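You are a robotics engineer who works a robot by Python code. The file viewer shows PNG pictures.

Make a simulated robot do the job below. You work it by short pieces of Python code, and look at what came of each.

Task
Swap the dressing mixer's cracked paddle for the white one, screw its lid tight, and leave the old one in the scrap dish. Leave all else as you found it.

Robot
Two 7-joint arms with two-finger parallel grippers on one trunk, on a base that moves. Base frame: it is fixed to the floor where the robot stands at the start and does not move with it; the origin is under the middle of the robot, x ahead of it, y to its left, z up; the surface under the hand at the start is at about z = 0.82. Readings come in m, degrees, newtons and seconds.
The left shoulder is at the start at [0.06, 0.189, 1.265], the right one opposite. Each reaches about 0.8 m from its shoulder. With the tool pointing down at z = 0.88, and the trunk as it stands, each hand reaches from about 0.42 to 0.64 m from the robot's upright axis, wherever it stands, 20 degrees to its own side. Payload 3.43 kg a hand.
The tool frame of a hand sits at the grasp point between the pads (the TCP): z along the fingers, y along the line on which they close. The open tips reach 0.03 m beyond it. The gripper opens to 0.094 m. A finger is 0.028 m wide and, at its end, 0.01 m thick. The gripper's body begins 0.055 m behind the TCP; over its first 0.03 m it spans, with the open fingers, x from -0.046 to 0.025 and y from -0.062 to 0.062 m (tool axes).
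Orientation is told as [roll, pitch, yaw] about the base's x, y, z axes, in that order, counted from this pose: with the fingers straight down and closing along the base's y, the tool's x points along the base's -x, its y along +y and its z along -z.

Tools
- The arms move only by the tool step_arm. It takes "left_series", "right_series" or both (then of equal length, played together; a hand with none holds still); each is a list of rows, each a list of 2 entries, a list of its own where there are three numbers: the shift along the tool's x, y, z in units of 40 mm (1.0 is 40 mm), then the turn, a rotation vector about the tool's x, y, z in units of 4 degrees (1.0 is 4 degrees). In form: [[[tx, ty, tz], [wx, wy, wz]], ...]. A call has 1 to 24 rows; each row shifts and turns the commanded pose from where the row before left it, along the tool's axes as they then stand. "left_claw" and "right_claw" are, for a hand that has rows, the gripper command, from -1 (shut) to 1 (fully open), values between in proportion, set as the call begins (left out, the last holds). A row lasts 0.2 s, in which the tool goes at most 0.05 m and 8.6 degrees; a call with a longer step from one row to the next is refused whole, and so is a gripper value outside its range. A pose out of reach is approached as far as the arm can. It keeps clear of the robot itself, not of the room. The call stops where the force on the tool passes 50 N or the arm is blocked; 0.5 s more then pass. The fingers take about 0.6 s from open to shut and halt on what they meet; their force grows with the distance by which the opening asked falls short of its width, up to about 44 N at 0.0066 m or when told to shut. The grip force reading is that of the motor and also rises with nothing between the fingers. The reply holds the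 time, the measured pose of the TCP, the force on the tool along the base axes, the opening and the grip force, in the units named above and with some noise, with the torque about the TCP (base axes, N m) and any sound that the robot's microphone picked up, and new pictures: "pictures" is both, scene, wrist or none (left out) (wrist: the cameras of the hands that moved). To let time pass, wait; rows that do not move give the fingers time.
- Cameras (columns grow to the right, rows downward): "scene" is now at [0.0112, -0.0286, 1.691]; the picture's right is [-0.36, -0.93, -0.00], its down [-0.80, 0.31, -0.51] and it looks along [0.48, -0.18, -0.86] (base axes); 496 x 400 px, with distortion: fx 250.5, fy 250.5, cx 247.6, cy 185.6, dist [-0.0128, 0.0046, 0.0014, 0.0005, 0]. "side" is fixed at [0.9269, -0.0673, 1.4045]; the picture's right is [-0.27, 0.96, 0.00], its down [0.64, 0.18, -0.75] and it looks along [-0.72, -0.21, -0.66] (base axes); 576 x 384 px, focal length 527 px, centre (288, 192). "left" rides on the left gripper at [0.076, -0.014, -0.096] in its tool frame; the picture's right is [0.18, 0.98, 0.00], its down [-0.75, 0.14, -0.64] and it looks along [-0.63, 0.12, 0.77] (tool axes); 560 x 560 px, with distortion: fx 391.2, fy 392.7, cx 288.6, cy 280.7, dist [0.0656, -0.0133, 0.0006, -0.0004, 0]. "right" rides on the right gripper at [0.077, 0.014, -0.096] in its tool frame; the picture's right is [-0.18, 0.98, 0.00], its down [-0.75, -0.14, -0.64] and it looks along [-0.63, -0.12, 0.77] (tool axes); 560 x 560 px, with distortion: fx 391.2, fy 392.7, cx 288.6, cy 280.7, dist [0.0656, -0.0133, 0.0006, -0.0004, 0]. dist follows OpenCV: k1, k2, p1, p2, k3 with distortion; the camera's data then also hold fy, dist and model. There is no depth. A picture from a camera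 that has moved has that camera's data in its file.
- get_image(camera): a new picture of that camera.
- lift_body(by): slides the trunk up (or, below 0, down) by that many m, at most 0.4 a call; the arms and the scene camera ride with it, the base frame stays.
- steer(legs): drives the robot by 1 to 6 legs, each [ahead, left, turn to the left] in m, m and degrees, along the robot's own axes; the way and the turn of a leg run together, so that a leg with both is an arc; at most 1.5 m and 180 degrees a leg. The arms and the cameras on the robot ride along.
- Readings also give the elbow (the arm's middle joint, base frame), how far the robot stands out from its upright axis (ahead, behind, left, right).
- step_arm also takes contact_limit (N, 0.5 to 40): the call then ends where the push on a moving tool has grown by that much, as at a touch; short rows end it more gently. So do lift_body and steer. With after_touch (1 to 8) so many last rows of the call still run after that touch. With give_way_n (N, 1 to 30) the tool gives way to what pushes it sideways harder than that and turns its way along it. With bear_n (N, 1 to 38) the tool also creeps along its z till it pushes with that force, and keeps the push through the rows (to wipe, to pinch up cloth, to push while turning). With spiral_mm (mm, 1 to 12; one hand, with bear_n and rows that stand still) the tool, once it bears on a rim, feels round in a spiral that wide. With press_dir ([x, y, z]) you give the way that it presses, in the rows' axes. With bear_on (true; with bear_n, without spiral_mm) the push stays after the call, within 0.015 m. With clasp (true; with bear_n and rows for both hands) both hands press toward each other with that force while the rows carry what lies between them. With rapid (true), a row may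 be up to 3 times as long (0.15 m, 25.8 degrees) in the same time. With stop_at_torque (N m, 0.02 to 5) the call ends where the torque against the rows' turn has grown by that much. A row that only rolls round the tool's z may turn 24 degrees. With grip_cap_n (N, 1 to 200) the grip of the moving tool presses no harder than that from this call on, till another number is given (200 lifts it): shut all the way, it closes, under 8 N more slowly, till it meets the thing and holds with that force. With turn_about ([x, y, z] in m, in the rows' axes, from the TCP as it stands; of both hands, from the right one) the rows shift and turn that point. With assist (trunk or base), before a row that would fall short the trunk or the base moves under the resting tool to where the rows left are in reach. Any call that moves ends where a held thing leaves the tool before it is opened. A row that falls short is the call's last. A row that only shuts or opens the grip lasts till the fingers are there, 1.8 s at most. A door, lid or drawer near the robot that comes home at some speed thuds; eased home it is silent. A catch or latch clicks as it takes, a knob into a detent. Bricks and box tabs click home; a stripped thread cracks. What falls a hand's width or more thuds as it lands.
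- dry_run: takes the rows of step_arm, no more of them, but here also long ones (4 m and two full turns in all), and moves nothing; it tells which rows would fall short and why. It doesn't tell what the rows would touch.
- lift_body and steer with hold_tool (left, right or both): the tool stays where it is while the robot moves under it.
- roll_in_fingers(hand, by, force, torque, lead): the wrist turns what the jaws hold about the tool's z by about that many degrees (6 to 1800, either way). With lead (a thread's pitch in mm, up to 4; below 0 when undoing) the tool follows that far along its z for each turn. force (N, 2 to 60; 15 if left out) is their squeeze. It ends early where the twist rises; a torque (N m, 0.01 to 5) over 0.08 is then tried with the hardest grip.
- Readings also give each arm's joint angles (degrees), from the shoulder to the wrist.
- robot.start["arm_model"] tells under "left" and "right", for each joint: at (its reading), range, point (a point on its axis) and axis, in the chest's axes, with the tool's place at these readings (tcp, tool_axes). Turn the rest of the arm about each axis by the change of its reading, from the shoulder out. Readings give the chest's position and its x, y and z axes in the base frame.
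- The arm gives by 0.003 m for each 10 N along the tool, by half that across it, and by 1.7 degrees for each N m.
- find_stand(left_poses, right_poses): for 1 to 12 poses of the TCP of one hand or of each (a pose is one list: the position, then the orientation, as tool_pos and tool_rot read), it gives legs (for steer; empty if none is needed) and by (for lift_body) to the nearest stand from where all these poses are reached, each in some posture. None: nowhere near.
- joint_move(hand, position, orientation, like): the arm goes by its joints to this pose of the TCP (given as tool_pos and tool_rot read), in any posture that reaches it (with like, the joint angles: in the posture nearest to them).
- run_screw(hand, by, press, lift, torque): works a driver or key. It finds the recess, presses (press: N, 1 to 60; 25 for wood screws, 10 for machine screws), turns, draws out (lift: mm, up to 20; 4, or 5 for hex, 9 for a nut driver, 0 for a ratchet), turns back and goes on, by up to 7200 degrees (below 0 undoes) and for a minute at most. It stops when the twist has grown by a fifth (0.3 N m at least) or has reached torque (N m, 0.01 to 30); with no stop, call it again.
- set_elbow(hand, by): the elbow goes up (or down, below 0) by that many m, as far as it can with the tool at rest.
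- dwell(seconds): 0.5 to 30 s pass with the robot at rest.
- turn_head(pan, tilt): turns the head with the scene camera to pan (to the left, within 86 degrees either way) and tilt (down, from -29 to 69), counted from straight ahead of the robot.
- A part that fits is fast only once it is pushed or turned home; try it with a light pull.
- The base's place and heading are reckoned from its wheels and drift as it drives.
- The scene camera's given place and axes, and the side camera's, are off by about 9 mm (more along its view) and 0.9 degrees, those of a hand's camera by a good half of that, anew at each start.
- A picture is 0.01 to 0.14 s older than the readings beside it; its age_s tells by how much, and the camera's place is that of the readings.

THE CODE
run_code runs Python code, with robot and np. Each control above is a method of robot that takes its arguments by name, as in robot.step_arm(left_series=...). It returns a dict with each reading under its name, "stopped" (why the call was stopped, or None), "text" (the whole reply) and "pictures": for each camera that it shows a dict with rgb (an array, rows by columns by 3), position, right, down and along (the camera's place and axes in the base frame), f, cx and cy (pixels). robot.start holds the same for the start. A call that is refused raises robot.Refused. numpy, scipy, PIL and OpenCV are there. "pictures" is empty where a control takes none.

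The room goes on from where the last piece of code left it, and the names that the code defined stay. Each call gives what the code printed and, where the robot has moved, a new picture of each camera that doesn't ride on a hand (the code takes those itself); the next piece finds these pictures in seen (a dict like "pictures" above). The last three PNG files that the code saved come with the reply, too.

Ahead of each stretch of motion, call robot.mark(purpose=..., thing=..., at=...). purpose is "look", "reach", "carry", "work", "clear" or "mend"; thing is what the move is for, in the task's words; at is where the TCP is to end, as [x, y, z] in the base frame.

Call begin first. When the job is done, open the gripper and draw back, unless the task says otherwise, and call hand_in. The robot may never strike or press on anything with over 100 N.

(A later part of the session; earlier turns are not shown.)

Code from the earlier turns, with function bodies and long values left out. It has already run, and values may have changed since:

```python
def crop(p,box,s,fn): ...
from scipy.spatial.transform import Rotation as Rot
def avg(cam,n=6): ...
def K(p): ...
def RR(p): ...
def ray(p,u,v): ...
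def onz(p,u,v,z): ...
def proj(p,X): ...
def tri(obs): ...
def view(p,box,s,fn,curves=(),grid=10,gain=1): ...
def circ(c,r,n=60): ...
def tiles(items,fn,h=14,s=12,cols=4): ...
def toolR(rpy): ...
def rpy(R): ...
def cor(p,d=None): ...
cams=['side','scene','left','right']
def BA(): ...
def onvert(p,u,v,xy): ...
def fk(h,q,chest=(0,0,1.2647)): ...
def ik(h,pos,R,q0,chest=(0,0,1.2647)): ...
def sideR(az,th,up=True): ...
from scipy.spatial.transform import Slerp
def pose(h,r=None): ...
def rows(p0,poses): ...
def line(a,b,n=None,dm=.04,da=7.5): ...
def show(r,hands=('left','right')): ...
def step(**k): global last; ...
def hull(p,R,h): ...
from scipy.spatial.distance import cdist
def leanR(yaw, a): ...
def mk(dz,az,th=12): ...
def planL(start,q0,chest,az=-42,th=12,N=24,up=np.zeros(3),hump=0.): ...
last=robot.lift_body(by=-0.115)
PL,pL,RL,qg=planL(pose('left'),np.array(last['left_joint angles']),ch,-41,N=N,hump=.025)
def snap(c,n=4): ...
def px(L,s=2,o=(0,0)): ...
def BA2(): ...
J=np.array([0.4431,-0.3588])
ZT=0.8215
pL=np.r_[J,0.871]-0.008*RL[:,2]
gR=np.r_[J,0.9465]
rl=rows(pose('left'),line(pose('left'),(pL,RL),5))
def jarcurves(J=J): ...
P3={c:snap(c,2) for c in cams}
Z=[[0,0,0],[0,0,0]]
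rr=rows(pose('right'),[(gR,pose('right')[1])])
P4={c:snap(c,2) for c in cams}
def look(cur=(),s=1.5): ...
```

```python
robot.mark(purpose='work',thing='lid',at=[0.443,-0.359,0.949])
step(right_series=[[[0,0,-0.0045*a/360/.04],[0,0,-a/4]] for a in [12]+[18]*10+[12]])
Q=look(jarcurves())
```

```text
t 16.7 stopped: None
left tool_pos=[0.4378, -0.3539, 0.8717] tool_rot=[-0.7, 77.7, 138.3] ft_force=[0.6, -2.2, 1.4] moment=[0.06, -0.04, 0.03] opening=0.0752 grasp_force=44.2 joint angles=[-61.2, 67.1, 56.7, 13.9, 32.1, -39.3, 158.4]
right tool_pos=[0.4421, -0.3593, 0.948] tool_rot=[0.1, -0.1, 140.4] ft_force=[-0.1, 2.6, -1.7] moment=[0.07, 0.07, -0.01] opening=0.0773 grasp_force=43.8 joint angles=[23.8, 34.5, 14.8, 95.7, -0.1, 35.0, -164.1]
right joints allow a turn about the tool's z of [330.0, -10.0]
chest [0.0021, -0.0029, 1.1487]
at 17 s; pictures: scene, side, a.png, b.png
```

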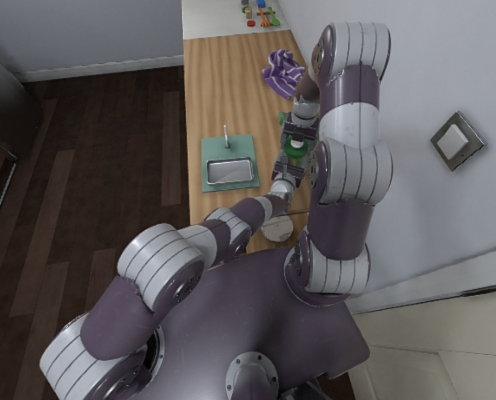

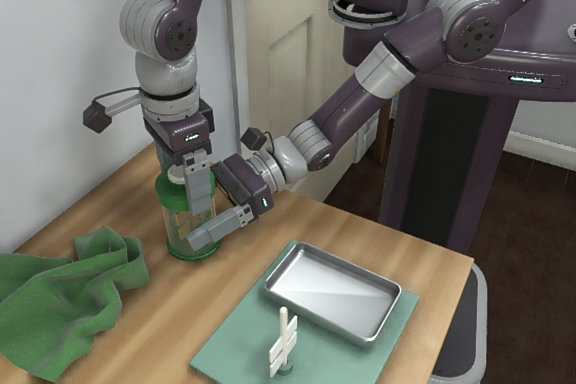

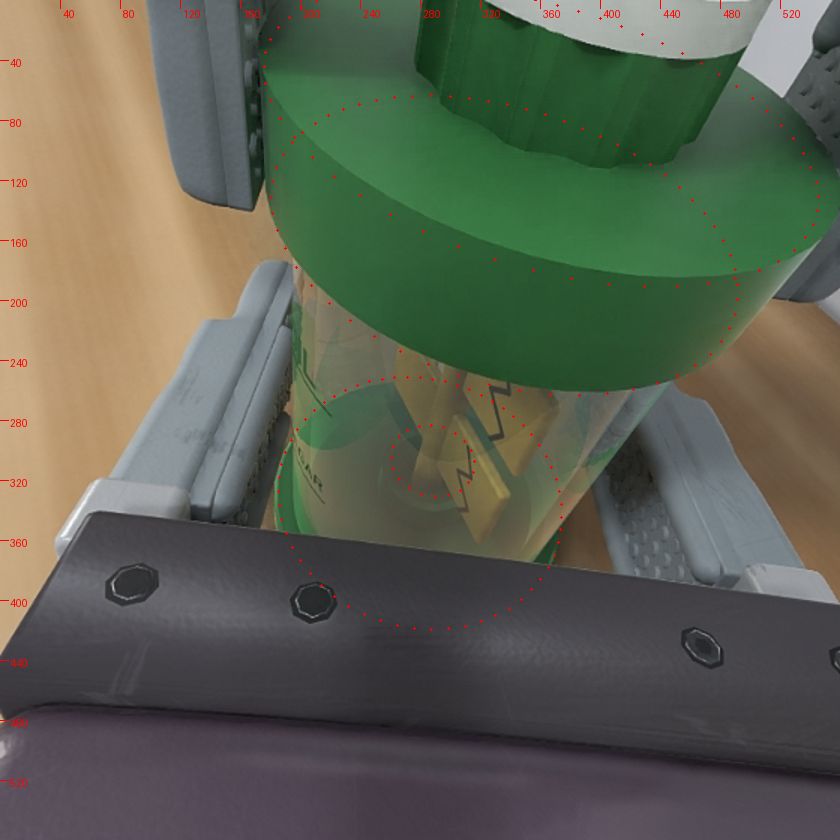

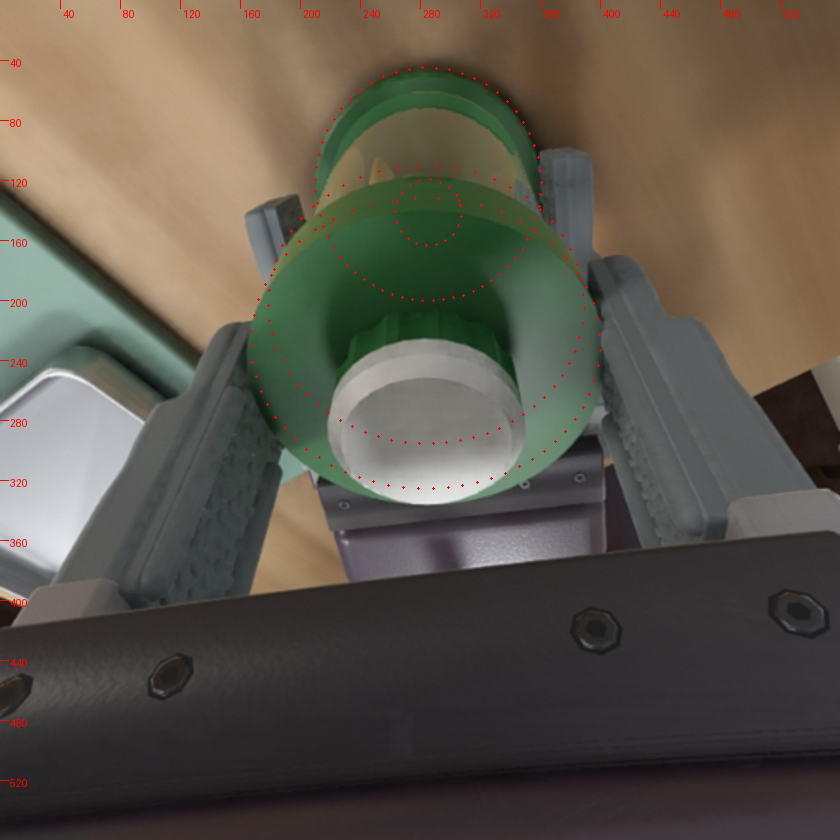

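```python
robot.mark(purpose='carry',thing='lid',at=[0.443,-0.359,0.988])
step(right_series=[[[0,0,-d/.04],[0,0,0]] for d in [.001,.001,.001,.002,.003,.004,.005,.005,.005,.005,.005,.003]],contact_limit=5)
Q=look(jarcurves())
```

```text
t 17.9 stopped: stopped in row 3 (right hand): the force on the tool changed by as much as was asked; the commanded pose now lies on the row's line, as far along as the tool got
left tool_pos=[0.4383, -0.3537, 0.8717] tool_rot=[-0.7, 77.9, 138.1] ft_force=[0.7, -1.0, 3.0] moment=[0.06, -0.02, -0.07] opening=0.0752 grasp_force=44.2 joint angles=[-61.1, 67.3, 56.7, 13.7, 31.8, -39.4, 158.6]
right tool_pos=[0.4424, -0.359, 0.948] tool_rot=[0.1, 0.0, 140.3] ft_force=[2.0, 2.4, -1.3] moment=[0.01, -0.11, 0.05] opening=0.0773 grasp_force=44.1 joint angles=[23.7, 34.4, 14.9, 95.7, -0.1, 34.8, -163.9]
right joints allow a turn about the tool's z of [330.0, 0.0]
stopped in row 3 (right hand) the force on the tool changed by as much as was asked; the commanded pose now lies on the row's line, as far along as the tool got
chest [0.0022, -0.0026, 1.1487]
at 18 s; pictures: scene, side, a.png, b.png
```

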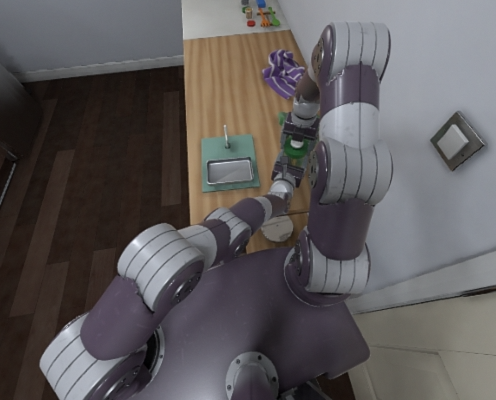

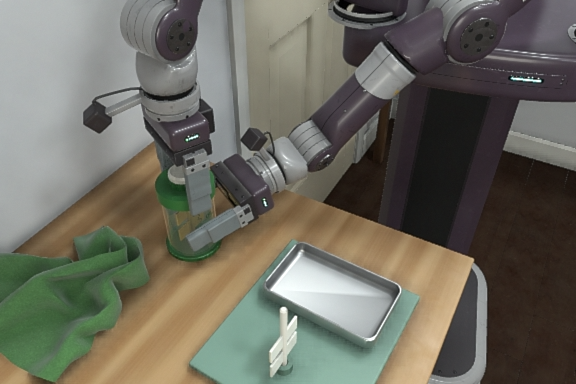

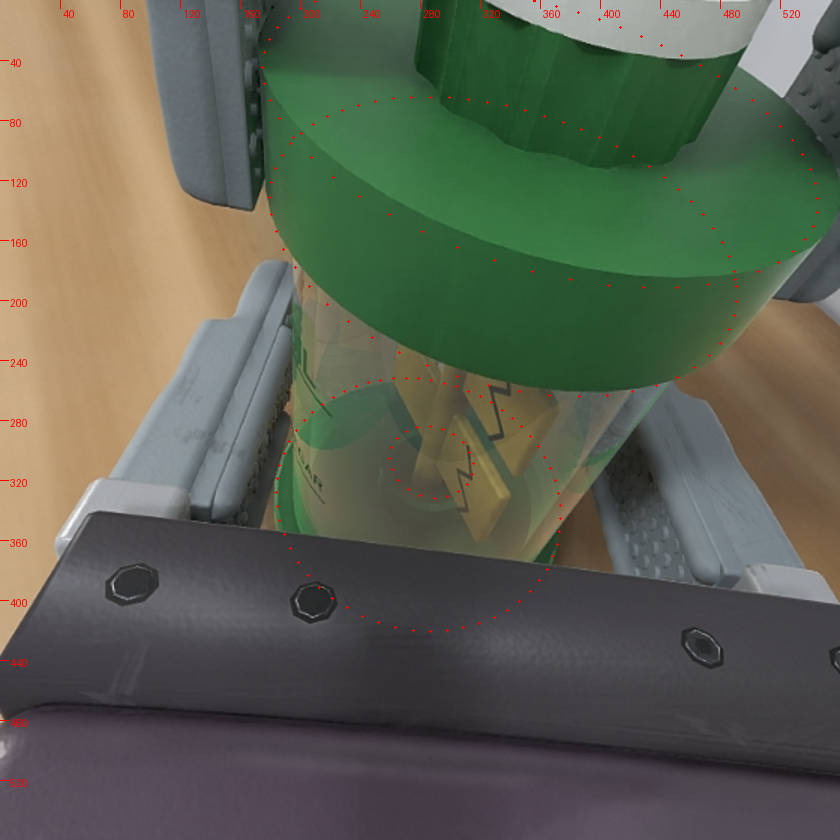

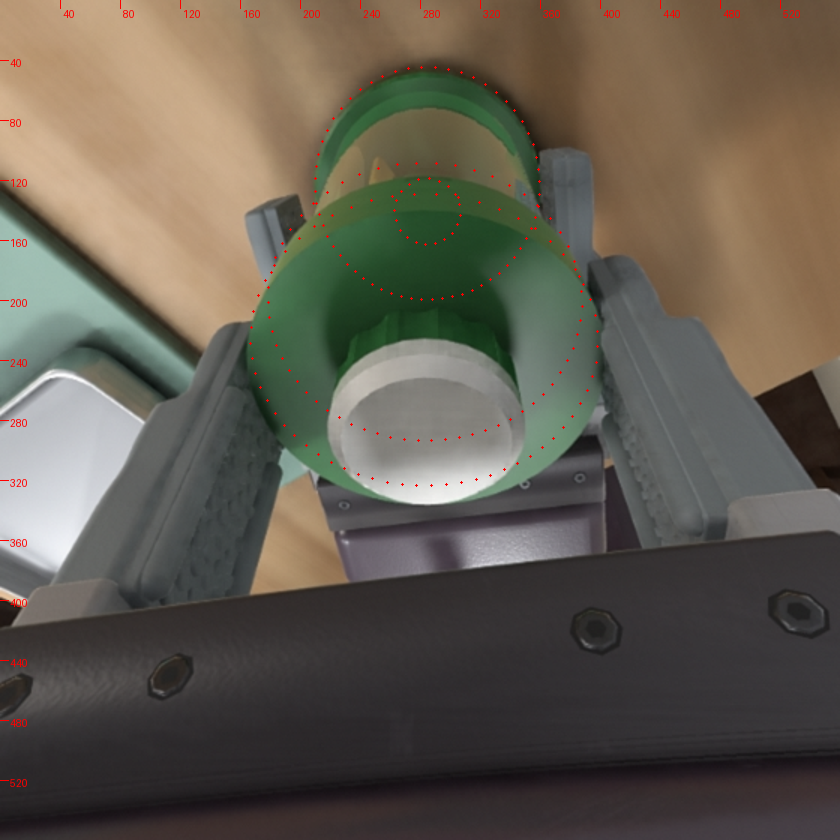

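```python
robot.mark(purpose='work',thing='lid',at=[0.443,-0.359,0.951])
step(right_series=[Z],right_claw=0.92)
step(right_series=[[[0,0,0],[0,0,a/4]] for a in [14]+[23]*8+[18]])
print(pose('right')[0]-np.r_[J,.948])
step(right_series=[Z],right_claw=-1)
step(right_series=[[[0,0,-(0.0035*a/360+.0001)/.04],[0,0,-a/4]] for a in [12]+[18]*6+[12]]+[Z]*2)
Q=look(jarcurves())
```

```text
t 18.4 stopped: None
left tool_pos=[0.4383, -0.3536, 0.8716] tool_rot=[-0.3, 77.8, 138.6] ft_force=[0.6, -0.5, 1.8] moment=[-0.03, -0.04, 0.0] opening=0.0752 grasp_force=43.4 joint angles=[-61.1, 67.3, 56.6, 13.7, 31.9, -39.4, 158.6]
right tool_pos=[0.4424, -0.3598, 0.9479] tool_rot=[0.1, 0.0, 140.3] ft_force=[0.0, 0.2, 0.9] moment=[-0.03, -0.01, 0.02] opening=0.0903 grasp_force=0.1 joint angles=[23.8, 34.5, 14.8, 95.6, -0.1, 34.9, -164.0]
left_mean force [0.69, -0.07, 2.05]
right_mean force [0.41, 0.67, -0.29]
right joints allow a turn about the tool's z of [330.0, 0.0]
chest [0.0019, -0.0027, 1.1487]
t 20.9 stopped: None
left tool_pos=[0.4383, -0.3536, 0.8716] tool_rot=[-0.3, 77.8, 138.6] ft_force=[0.0, 1.2, 1.4] moment=[-0.01, -0.01, 0.0] opening=0.0752 grasp_force=44.4 joint angles=[-61.1, 67.3, 56.7, 13.7, 31.9, -39.4, 158.6]
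right tool_pos=[0.4444, -0.3594, 0.9471] tool_rot=[0.0, -0.2, -76.1] ft_force=[0.6, -1.1, 0.4] moment=[-0.03, -0.02, 0.03] opening=0.0903 grasp_force=0.0 joint angles=[23.6, 33.3, 17.5, 93.8, -0.5, 35.2, 52.9]
right joints allow a turn about the tool's z of [120.0, -220.0]
chest [0.0019, -0.0027, 1.1487]
[ 0.0013 -0.0006 -0.0009]
t 21.8 stopped: None
left tool_pos=[0.4382, -0.3536, 0.8716] tool_rot=[-0.2, 77.8, 138.7] ft_force=[0.8, 0.6, 1.1] moment=[0.01, 0.04, -0.06] opening=0.0752 grasp_force=44.1 joint angles=[-61.1, 67.3, 56.6, 13.7, 31.9, -39.3, 158.7]
right tool_pos=[0.4424, -0.3585, 0.9484] tool_rot=[-0.2, -0.2, -75.7] ft_force=[-0.8, -1.3, -0.9] moment=[-0.06, 0.01, 0.07] opening=0.0777 grasp_force=44.3 joint angles=[23.6, 33.2, 17.5, 93.8, -0.5, 35.4, 52.6]
left_mean force [0.59, 0.02, 1.08]
right_mean force [-0.53, 0.06, 0.51]
right joints allow a turn about the tool's z of [120.0, -220.0]
chest [0.0017, -0.0028, 1.1487]
t 23.9 stopped: None
left tool_pos=[0.4381, -0.3537, 0.8717] tool_rot=[0.0, 77.8, 139.0] ft_force=[-0.5, -0.7, 1.9] moment=[0.0, 0.08, 0.06] opening=0.0752 grasp_force=44.4 joint angles=[-61.2, 67.3, 56.5, 13.8, 32.2, -39.4, 158.4]
right tool_pos=[0.4429, -0.3592, 0.9495] tool_rot=[-0.2, 0.1, 56.2] ft_force=[0.4, 2.6, -0.5] moment=[0.22, -0.11, -0.04] opening=0.0777 grasp_force=44.4 joint angles=[23.7, 32.4, 18.6, 93.3, -0.1, 35.5, -79.8]
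left_mean force [-0.15, -0.43, 1.43]
right_mean force [0.24, 2.22, -0.45]
right joints allow a turn about the tool's z of [250.0, -90.0]
chest [0.0019, -0.0027, 1.1487]
at 24 s; pictures: scene, side, a.png, b.png
```

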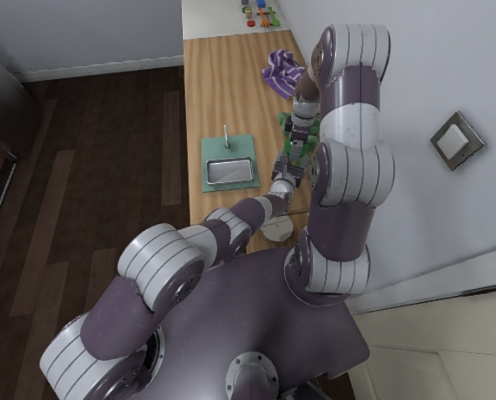

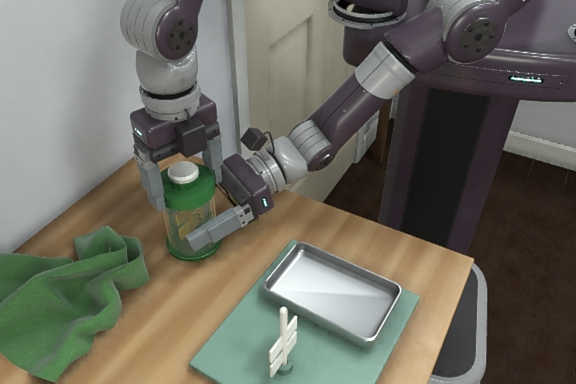

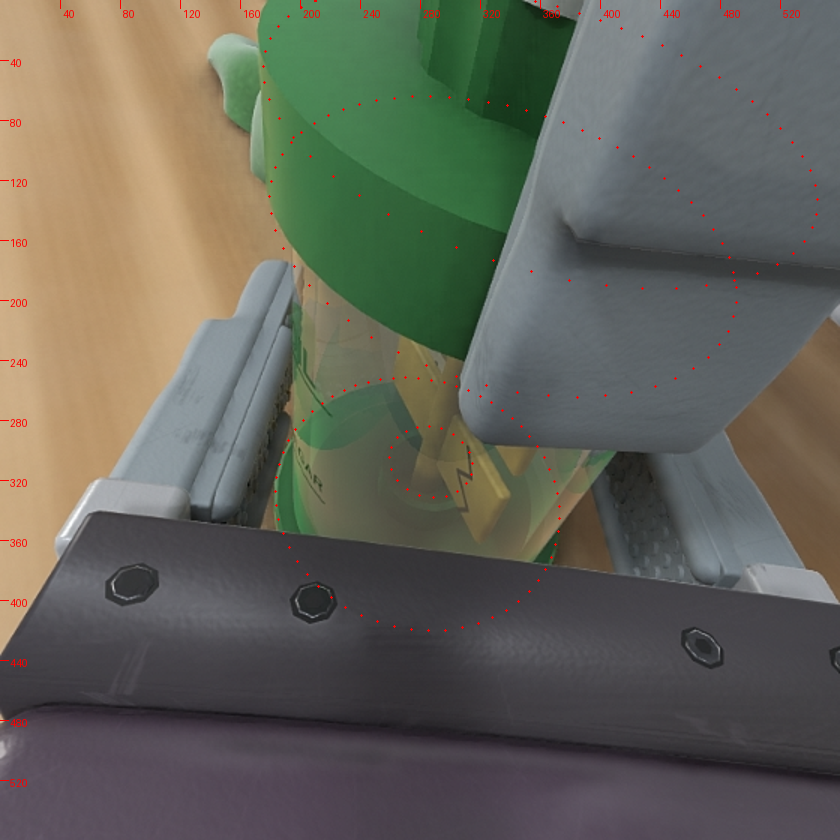

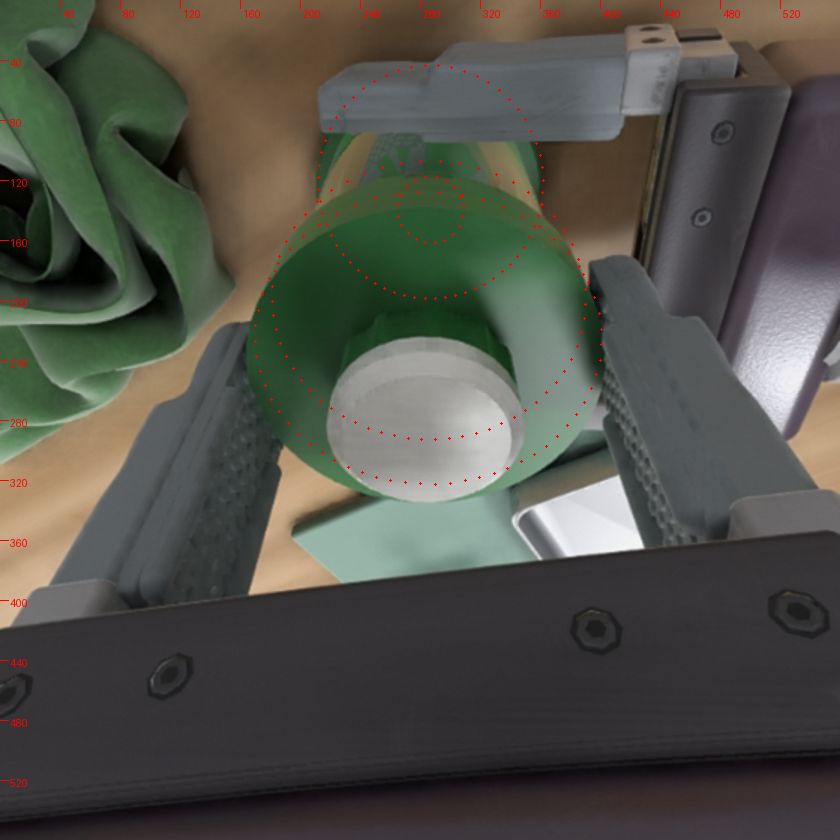

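```python
robot.mark(purpose='work',thing='lid',at=[0.443,-0.359,0.952])
step(right_series=[[[0,0,-(0.0035*a/360+.0003)/.04],[0,0,-a/4]] for a in [14,19,19,19,13]]+[Z]*2)
Q=look(jarcurves())
```

```text
t 25.5 stopped: None
left tool_pos=[0.4383, -0.3542, 0.8716] tool_rot=[-0.2, 77.8, 138.7] ft_force=[-0.2, -1.8, 2.4] moment=[0.0, 0.02, -0.02] opening=0.0752 grasp_force=43.8 joint angles=[-61.1, 67.5, 56.4, 13.7, 32.0, -39.3, 158.5]
right tool_pos=[0.4421, -0.3592, 0.9517] tool_rot=[0.5, 0.2, 140.2] ft_force=[-0.9, 1.1, 0.5] moment=[0.03, 0.04, -0.01] opening=0.0777 grasp_force=44.0 joint angles=[23.5, 31.8, 19.0, 93.0, -0.8, 36.1, -163.1]
left_mean force [0.58, -2.39, 1.21]
right_mean force [-0.59, 2.12, -1.84]
right joints allow a turn about the tool's z of [330.0, 0.0]
chest [0.0017, -0.0029, 1.1488]
at 25 s; pictures: scene, side, a.png, b.png
```

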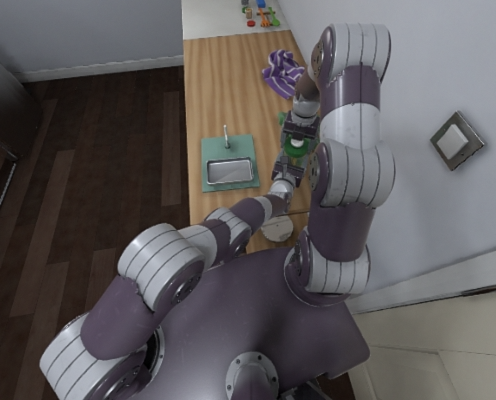

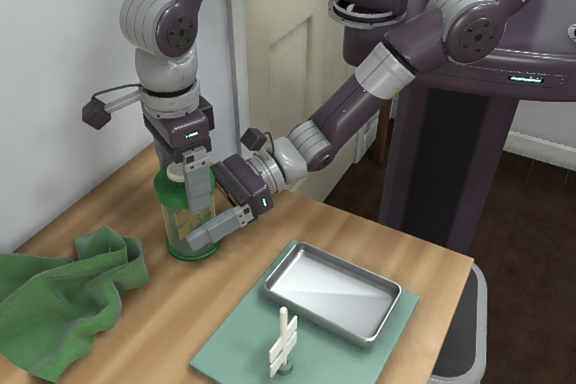

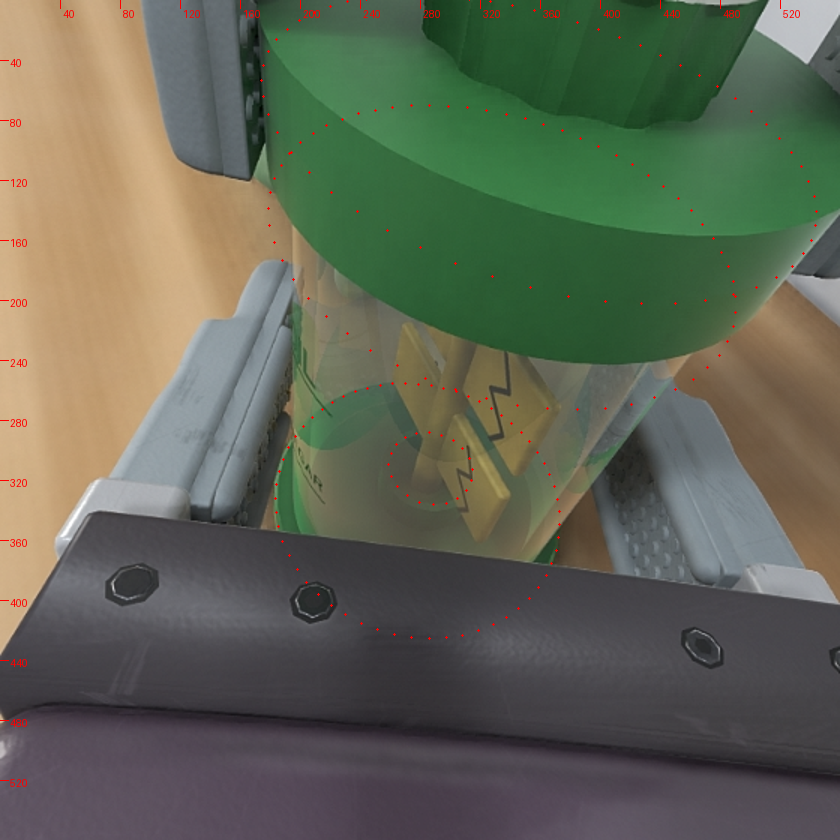

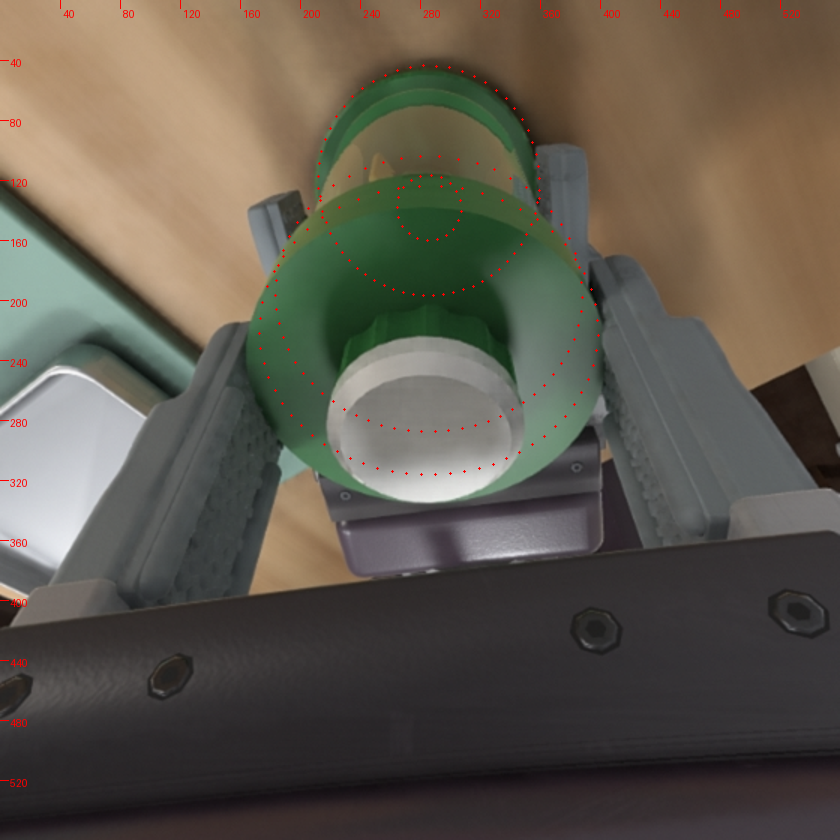

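```python
Qfree=Q; stfree=last
robot.mark(purpose='carry',thing='lid',at=[0.443,-0.359,0.992])
step(right_series=[[[0,0,-d/.04],[0,0,0]] for d in [.001,.001,.002,.003,.004,.005,.005,.005,.005,.005,.004]],contact_limit=6)
Q=look(jarcurves())
view(cor(Q['side']),(120,110,280,270),6,'c.png',grid=20)
```

```text
t 28.1 stopped: None
left tool_pos=[0.4383, -0.3541, 0.8716] tool_rot=[-0.2, 77.9, 138.7] ft_force=[0.1, -2.8, 1.9] moment=[0.0, 0.03, 0.0] opening=0.0752 grasp_force=44.2 joint angles=[-61.1, 67.4, 56.5, 13.7, 31.9, -39.3, 158.6]
right tool_pos=[0.4417, -0.3575, 0.9927] tool_rot=[0.5, 0.2, 140.1] ft_force=[-0.3, -0.2, 0.3] moment=[0.0, -0.03, 0.02] opening=0.0777 grasp_force=44.5 joint angles=[23.4, 27.7, 16.8, 93.8, -0.8, 41.6, -163.0]
right joints allow a turn about the tool's z of [330.0, 0.0]
chest [0.0018, -0.0029, 1.1487]
at 28 s; pictures: scene, side, a.png, b.png, c.png
```

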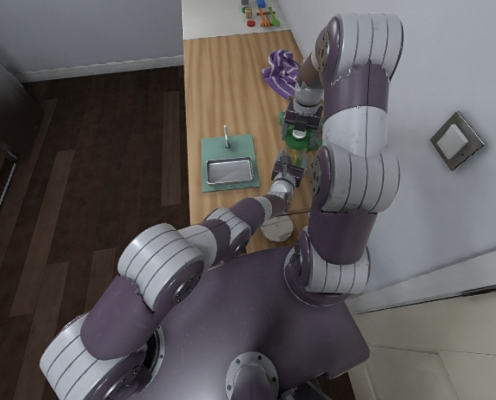

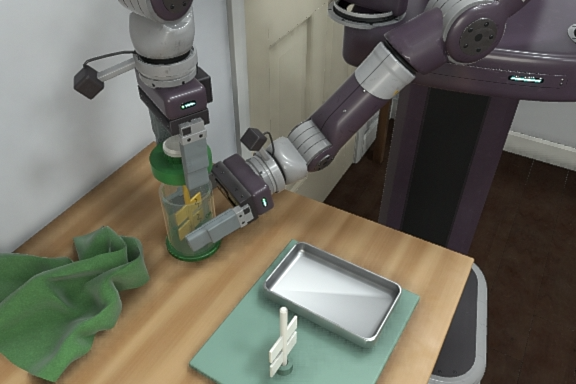

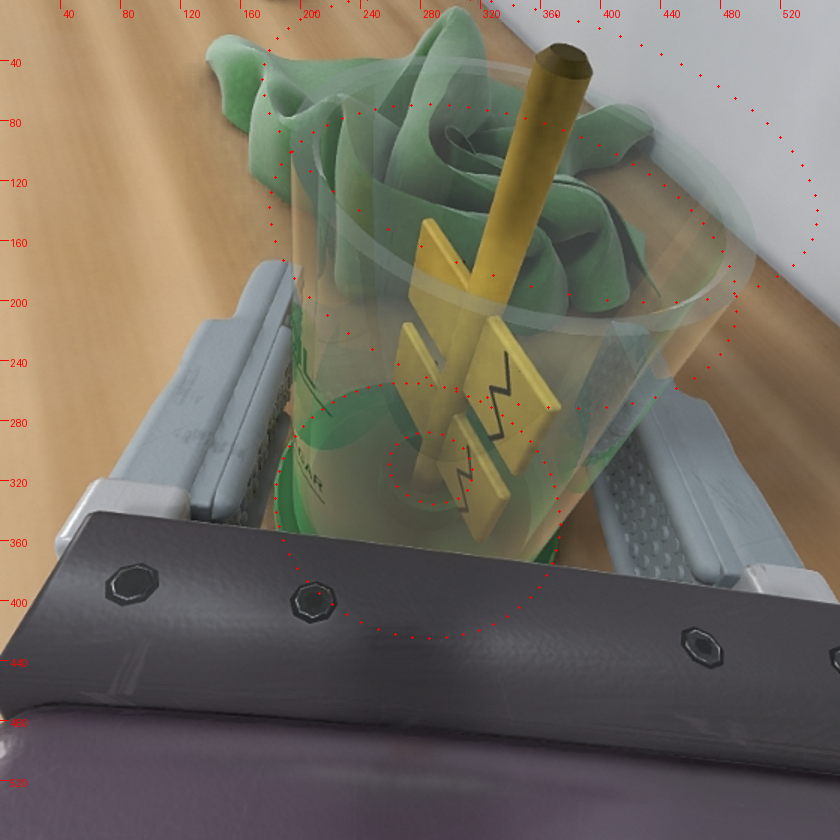

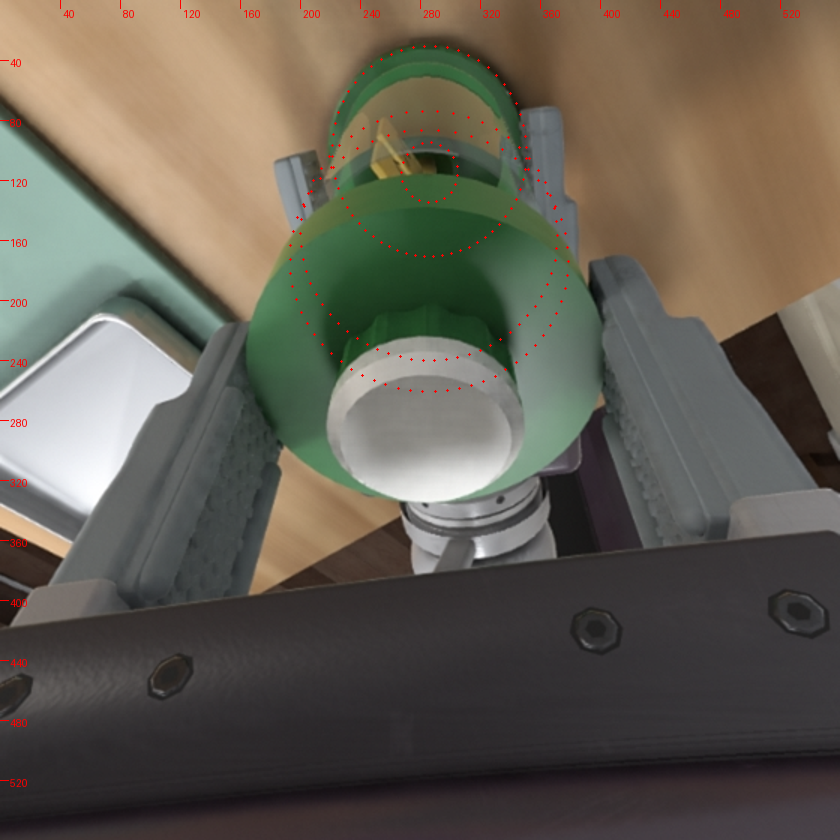

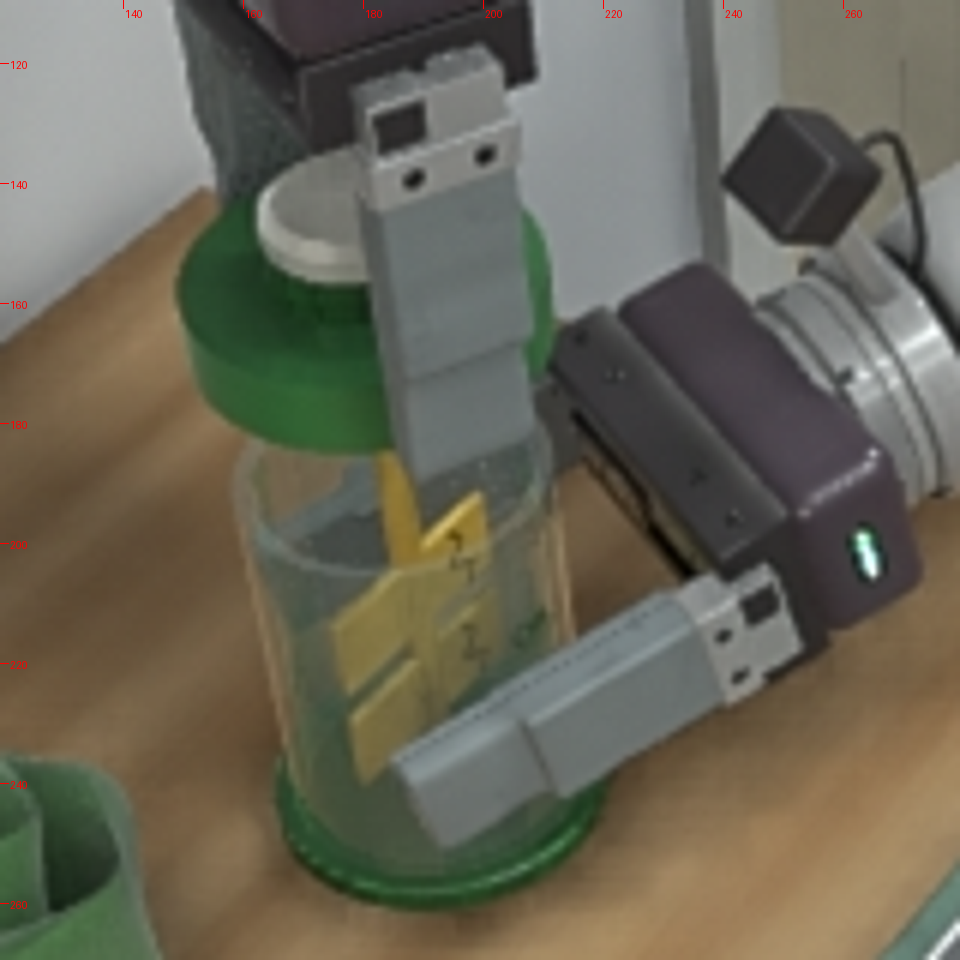

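```python
REF=snap('left',6)
LS=np.array([0.568,-0.325])
def spline(keys,n):
    from scipy.interpolate import PchipInterpolator
    Pk=np.array([k[0] for k in keys]); Rk=Rot.from_matrix([k[1] for k in keys])
    d=np.maximum(np.linalg.norm(np.diff(Pk,axis=0),axis=1)/.04,np.degrees((Rk[:-1].inv()*Rk[1:]).magnitude())/7); t=np.r_[0,np.cumsum(d)]
    n=n or int(np.ceil(t[-1])); s=np.minimum(np.linspace(0,t[-1],n+1)[1:],t[-1])
    return list(zip(PchipInterpolator(t,Pk)(s),Slerp(t,Rk)(s).as_matrix()))
path=spline([pose('right'),(np.array([.50,-.343,.99]),toolR([0,0,120])),(np.array([.553,-.329,.95]),toolR([0,0,95])),(np.r_[LS,.905],toolR([0,0,77])),(np.r_[LS,.862],toolR([0,0,75]))],12)
rr=rows(pose('right'),path); print(robot.dry_run(right_series=rr)['text'])
view(cor(Q['side']),(60,160,330,384),4,'a.png',[circ([*LS,ZT],.04)],grid=20)
```

```text
every row is in reach
at 28 s; pictures: scene, side, a.png
```

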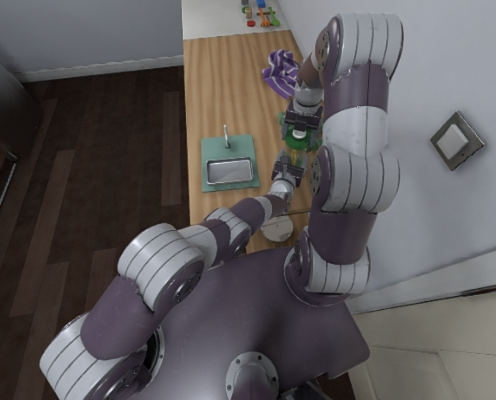

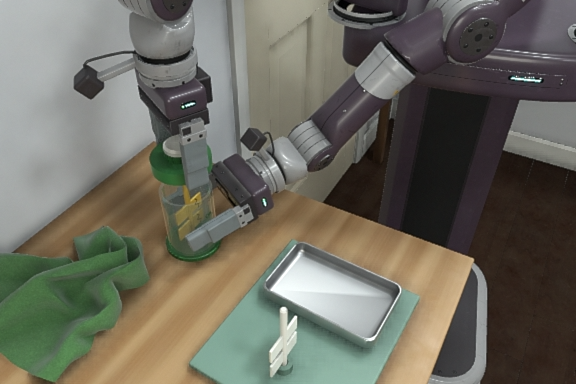

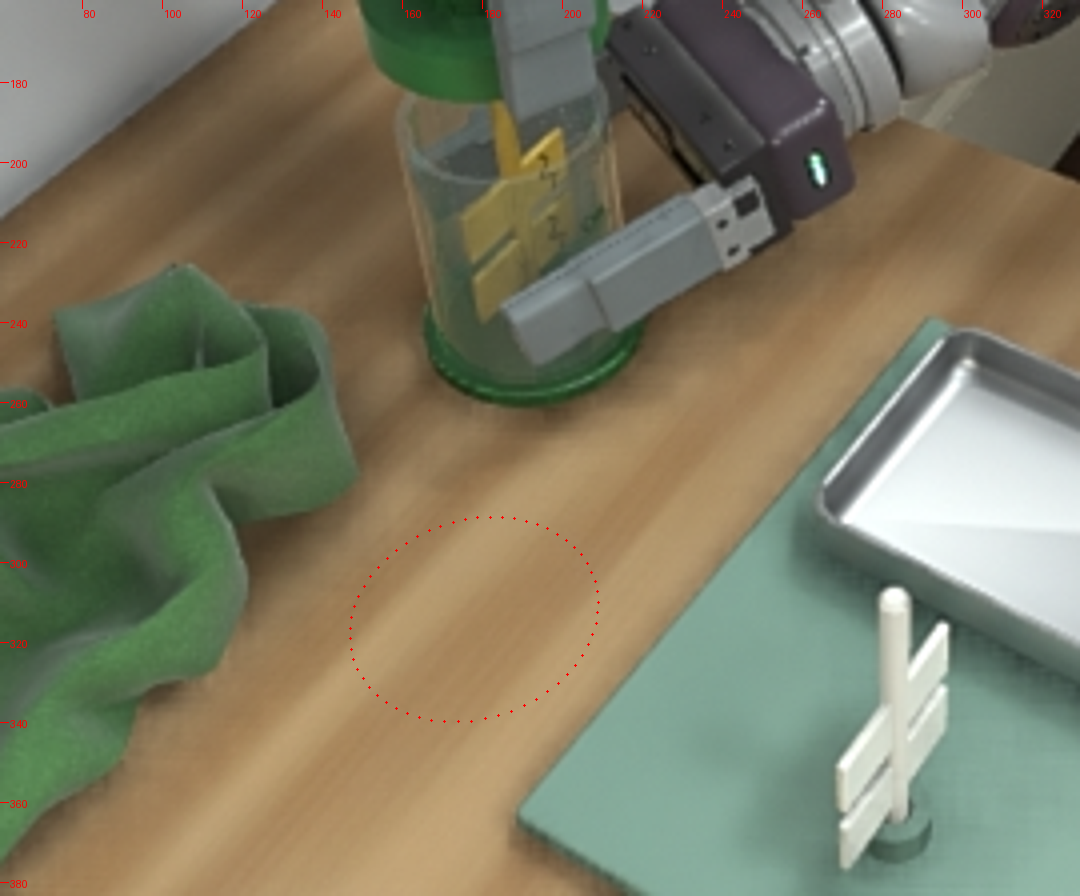

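```python
robot.mark(purpose='carry',thing='lid',at=[float(LS[0]),float(LS[1]),0.851])
step(right_series=rr)
step(right_series=rows(pose('right'),line(pose('right'),(np.r_[LS,.845],toolR([0,0,75])),8)),contact_limit=3)
Q=look()
view(cor(Q['side']),(100,150,280,360),5,'c.png',grid=20)
```

```text
t 31.0 stopped: None
left tool_pos=[0.437, -0.3536, 0.8704] tool_rot=[-0.3, 77.8, 138.7] ft_force=[0.9, -0.8, 1.1] moment=[0.06, 0.02, 0.04] opening=0.0752 grasp_force=43.8 joint angles=[-61.2, 67.2, 56.7, 13.8, 32.1, -39.4, 158.5]
right tool_pos=[0.5688, -0.3225, 0.8612] tool_rot=[-0.4, -0.1, 75.0] ft_force=[0.0, -0.2, -0.3] moment=[-0.03, 0.0, -0.04] opening=0.0777 grasp_force=43.9 joint angles=[14.7, 63.1, 10.9, 59.6, 0.0, 46.0, -89.7]
right joints allow a turn about the tool's z of [260.0, -80.0]
chest [0.0021, -0.0023, 1.1478]
t 33.1 stopped: stopped in row 8 (right hand): the force on the tool changed by as much as was asked; the commanded pose now lies on the row's line, as far along as the tool got
left tool_pos=[0.437, -0.3536, 0.8704] tool_rot=[-0.3, 77.8, 138.7] ft_force=[0.0, 0.3, 1.0] moment=[0.06, 0.05, -0.01] opening=0.0752 grasp_force=44.0 joint angles=[-61.2, 67.2, 56.7, 13.8, 32.0, -39.4, 158.5]
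right tool_pos=[0.5692, -0.3266, 0.8496] tool_rot=[0.0, -0.1, 75.2] ft_force=[0.1, 0.0, 2.7] moment=[-0.04, 0.05, 0.01] opening=0.0777 grasp_force=44.5 joint angles=[15.1, 65.4, 10.6, 57.9, 0.1, 46.0, -90.3]
right joints allow a turn about the tool's z of [260.0, -80.0]
stopped in row 8 (right hand) the force on the tool changed by as much as was asked; the commanded pose now lies on the row's line, as far along as the tool got
chest [0.0021, -0.0023, 1.1477]
at 33 s; pictures: scene, side, a.png, b.png, c.png
```

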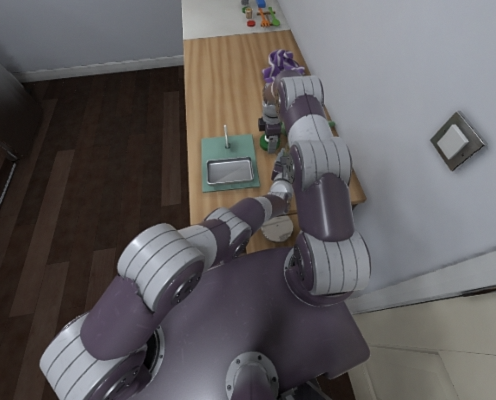

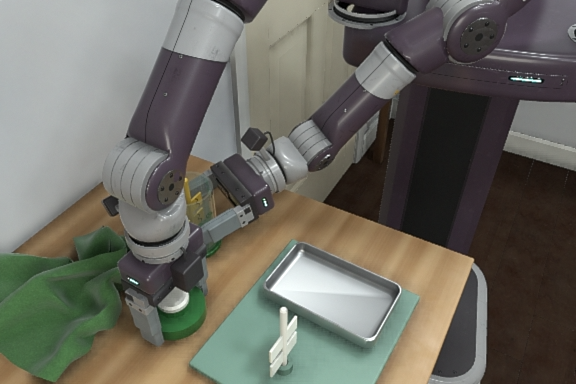

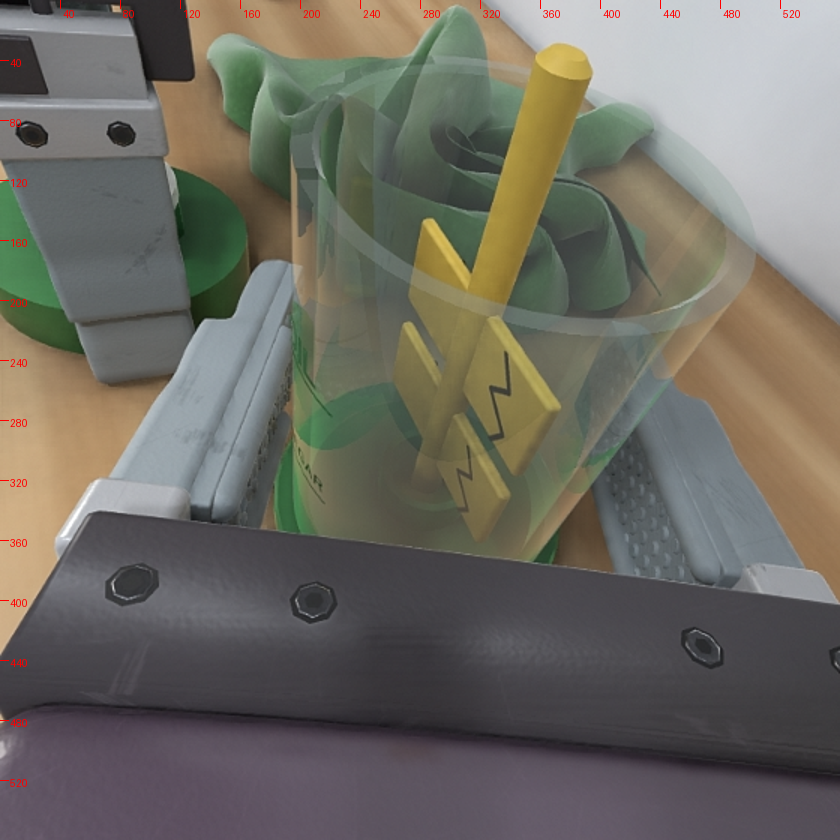

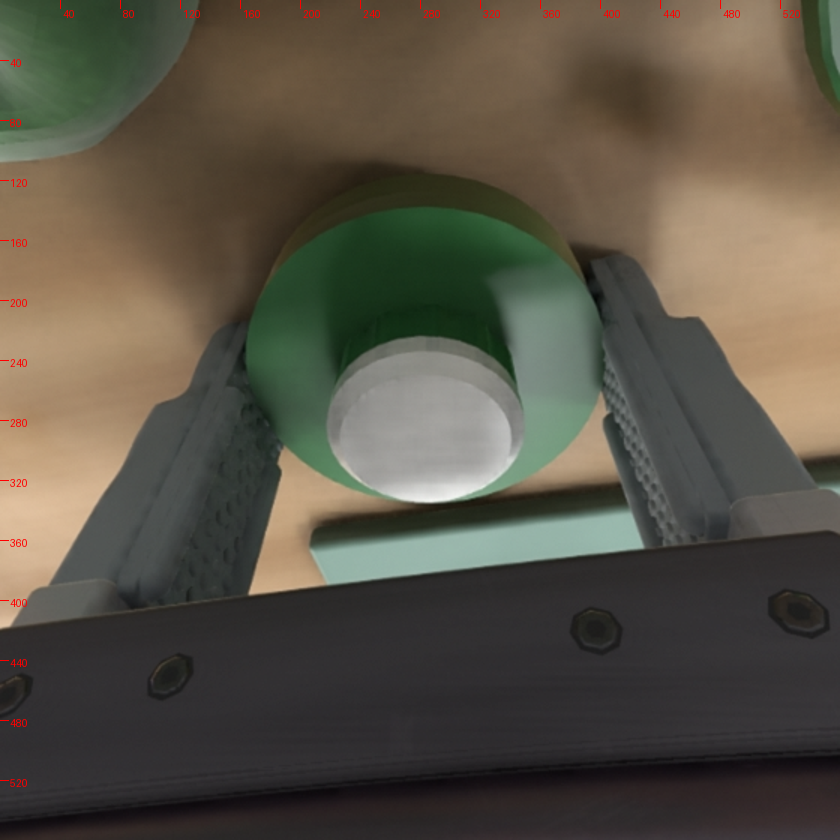

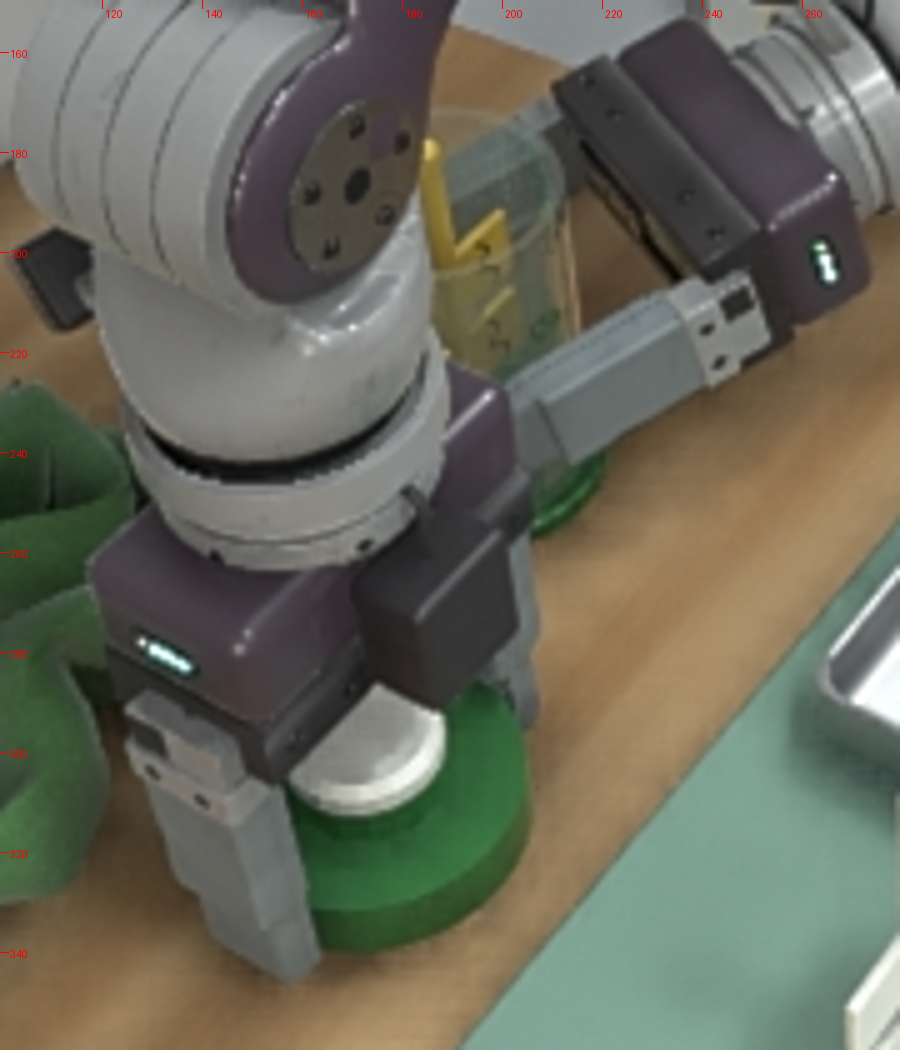

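```python
LIDP=pose('right'); QL=Q; REF=snap('left',6)
Sq=cor(Q['side'])
print('top',onvert(Sq,185,178.7,J),tri([(Sq,185,178.7),(cor(REF),376.5,35)]))
for z in (.926,.93):
    print(z,[np.linalg.norm(onz(Sq,u,v,z)[:2]-J).round(4) for u,v in [(158.7,191),(211.7,185),(181,205.3),(190,170.5)]], [np.linalg.norm(onz(cor(REF),u,v,z)[:2]-J).round(4) for u,v in px([(600,318),(725,240),(315,140),(450,68)],1.5)])
RG=leanR(35,35); G=np.r_[J,0.931]; gp=G-0.020*RG[:,2]; pre=gp+[0,0,.035]
p1=(np.r_[LIDP[0][:2],0.905],toolR([0,0,75]))
pathA=line(pose('right'),p1,2)
pathB=spline([p1,(np.array([.545,-.335,.965]),leanR(65,8)),(np.array([.48,-.36,.998]),leanR(48,24)),(pre,RG)],9)
print(robot.dry_run(right_series=rows(pose('right'),pathA+pathB+[(gp,RG),(gp+[0,0,.12],RG)]))['text'])
A=hull(*pose('left'),'left')
for p,R in pathB+[(gp,RG)]:
    B=hull(p,R,'right'); print(p,cdist(A,B).min().round(3),cdist(B,circ([*J,.93],.036)).min().round(3),((B[:,:2]-[0.229,-0.5366])@[0.21,0.978]).min().round(3))
```

```text
top [ 0.4422 -0.3573  0.942 ] (array([ 0.4414, -0.3577,  0.941 ]), [0.0002, 0.0002])
0.926 [np.float64(0.0354), np.float64(0.0359), np.float64(0.0347), np.float64(0.0376)] [np.float64(0.0359), np.float64(0.0321), np.float64(0.0325), np.float64(0.0276)]
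0.93 [np.float64(0.0351), np.float64(0.0363), np.float64(0.039), np.float64(0.0327)] [np.float64(0.0404), np.float64(0.032), np.float64(0.0341), np.float64(0.0195)]
every row is in reach
[ 0.5591 -0.33    0.9382] 0.031 0.032 0.159
[ 0.5472 -0.3342  0.9624] 0.049 0.026 0.146
[ 0.533  -0.3399  0.9758] 0.06 0.022 0.132
[ 0.5165 -0.3473  0.9868] 0.064 0.025 0.118
[ 0.499  -0.3546  0.9946] 0.054 0.031 0.105
[ 0.4819 -0.3596  0.998 ] 0.045 0.035 0.096
[ 0.4657 -0.3624  0.9966] 0.033 0.034 0.091
[ 0.4496 -0.3645  0.9915] 0.022 0.031 0.089
[ 0.4337 -0.3654  0.9824] 0.019 0.029 0.086
[ 0.4337 -0.3654  0.9474] 0.012 0.024 0.086
at 33 s; pictures: scene, side
```

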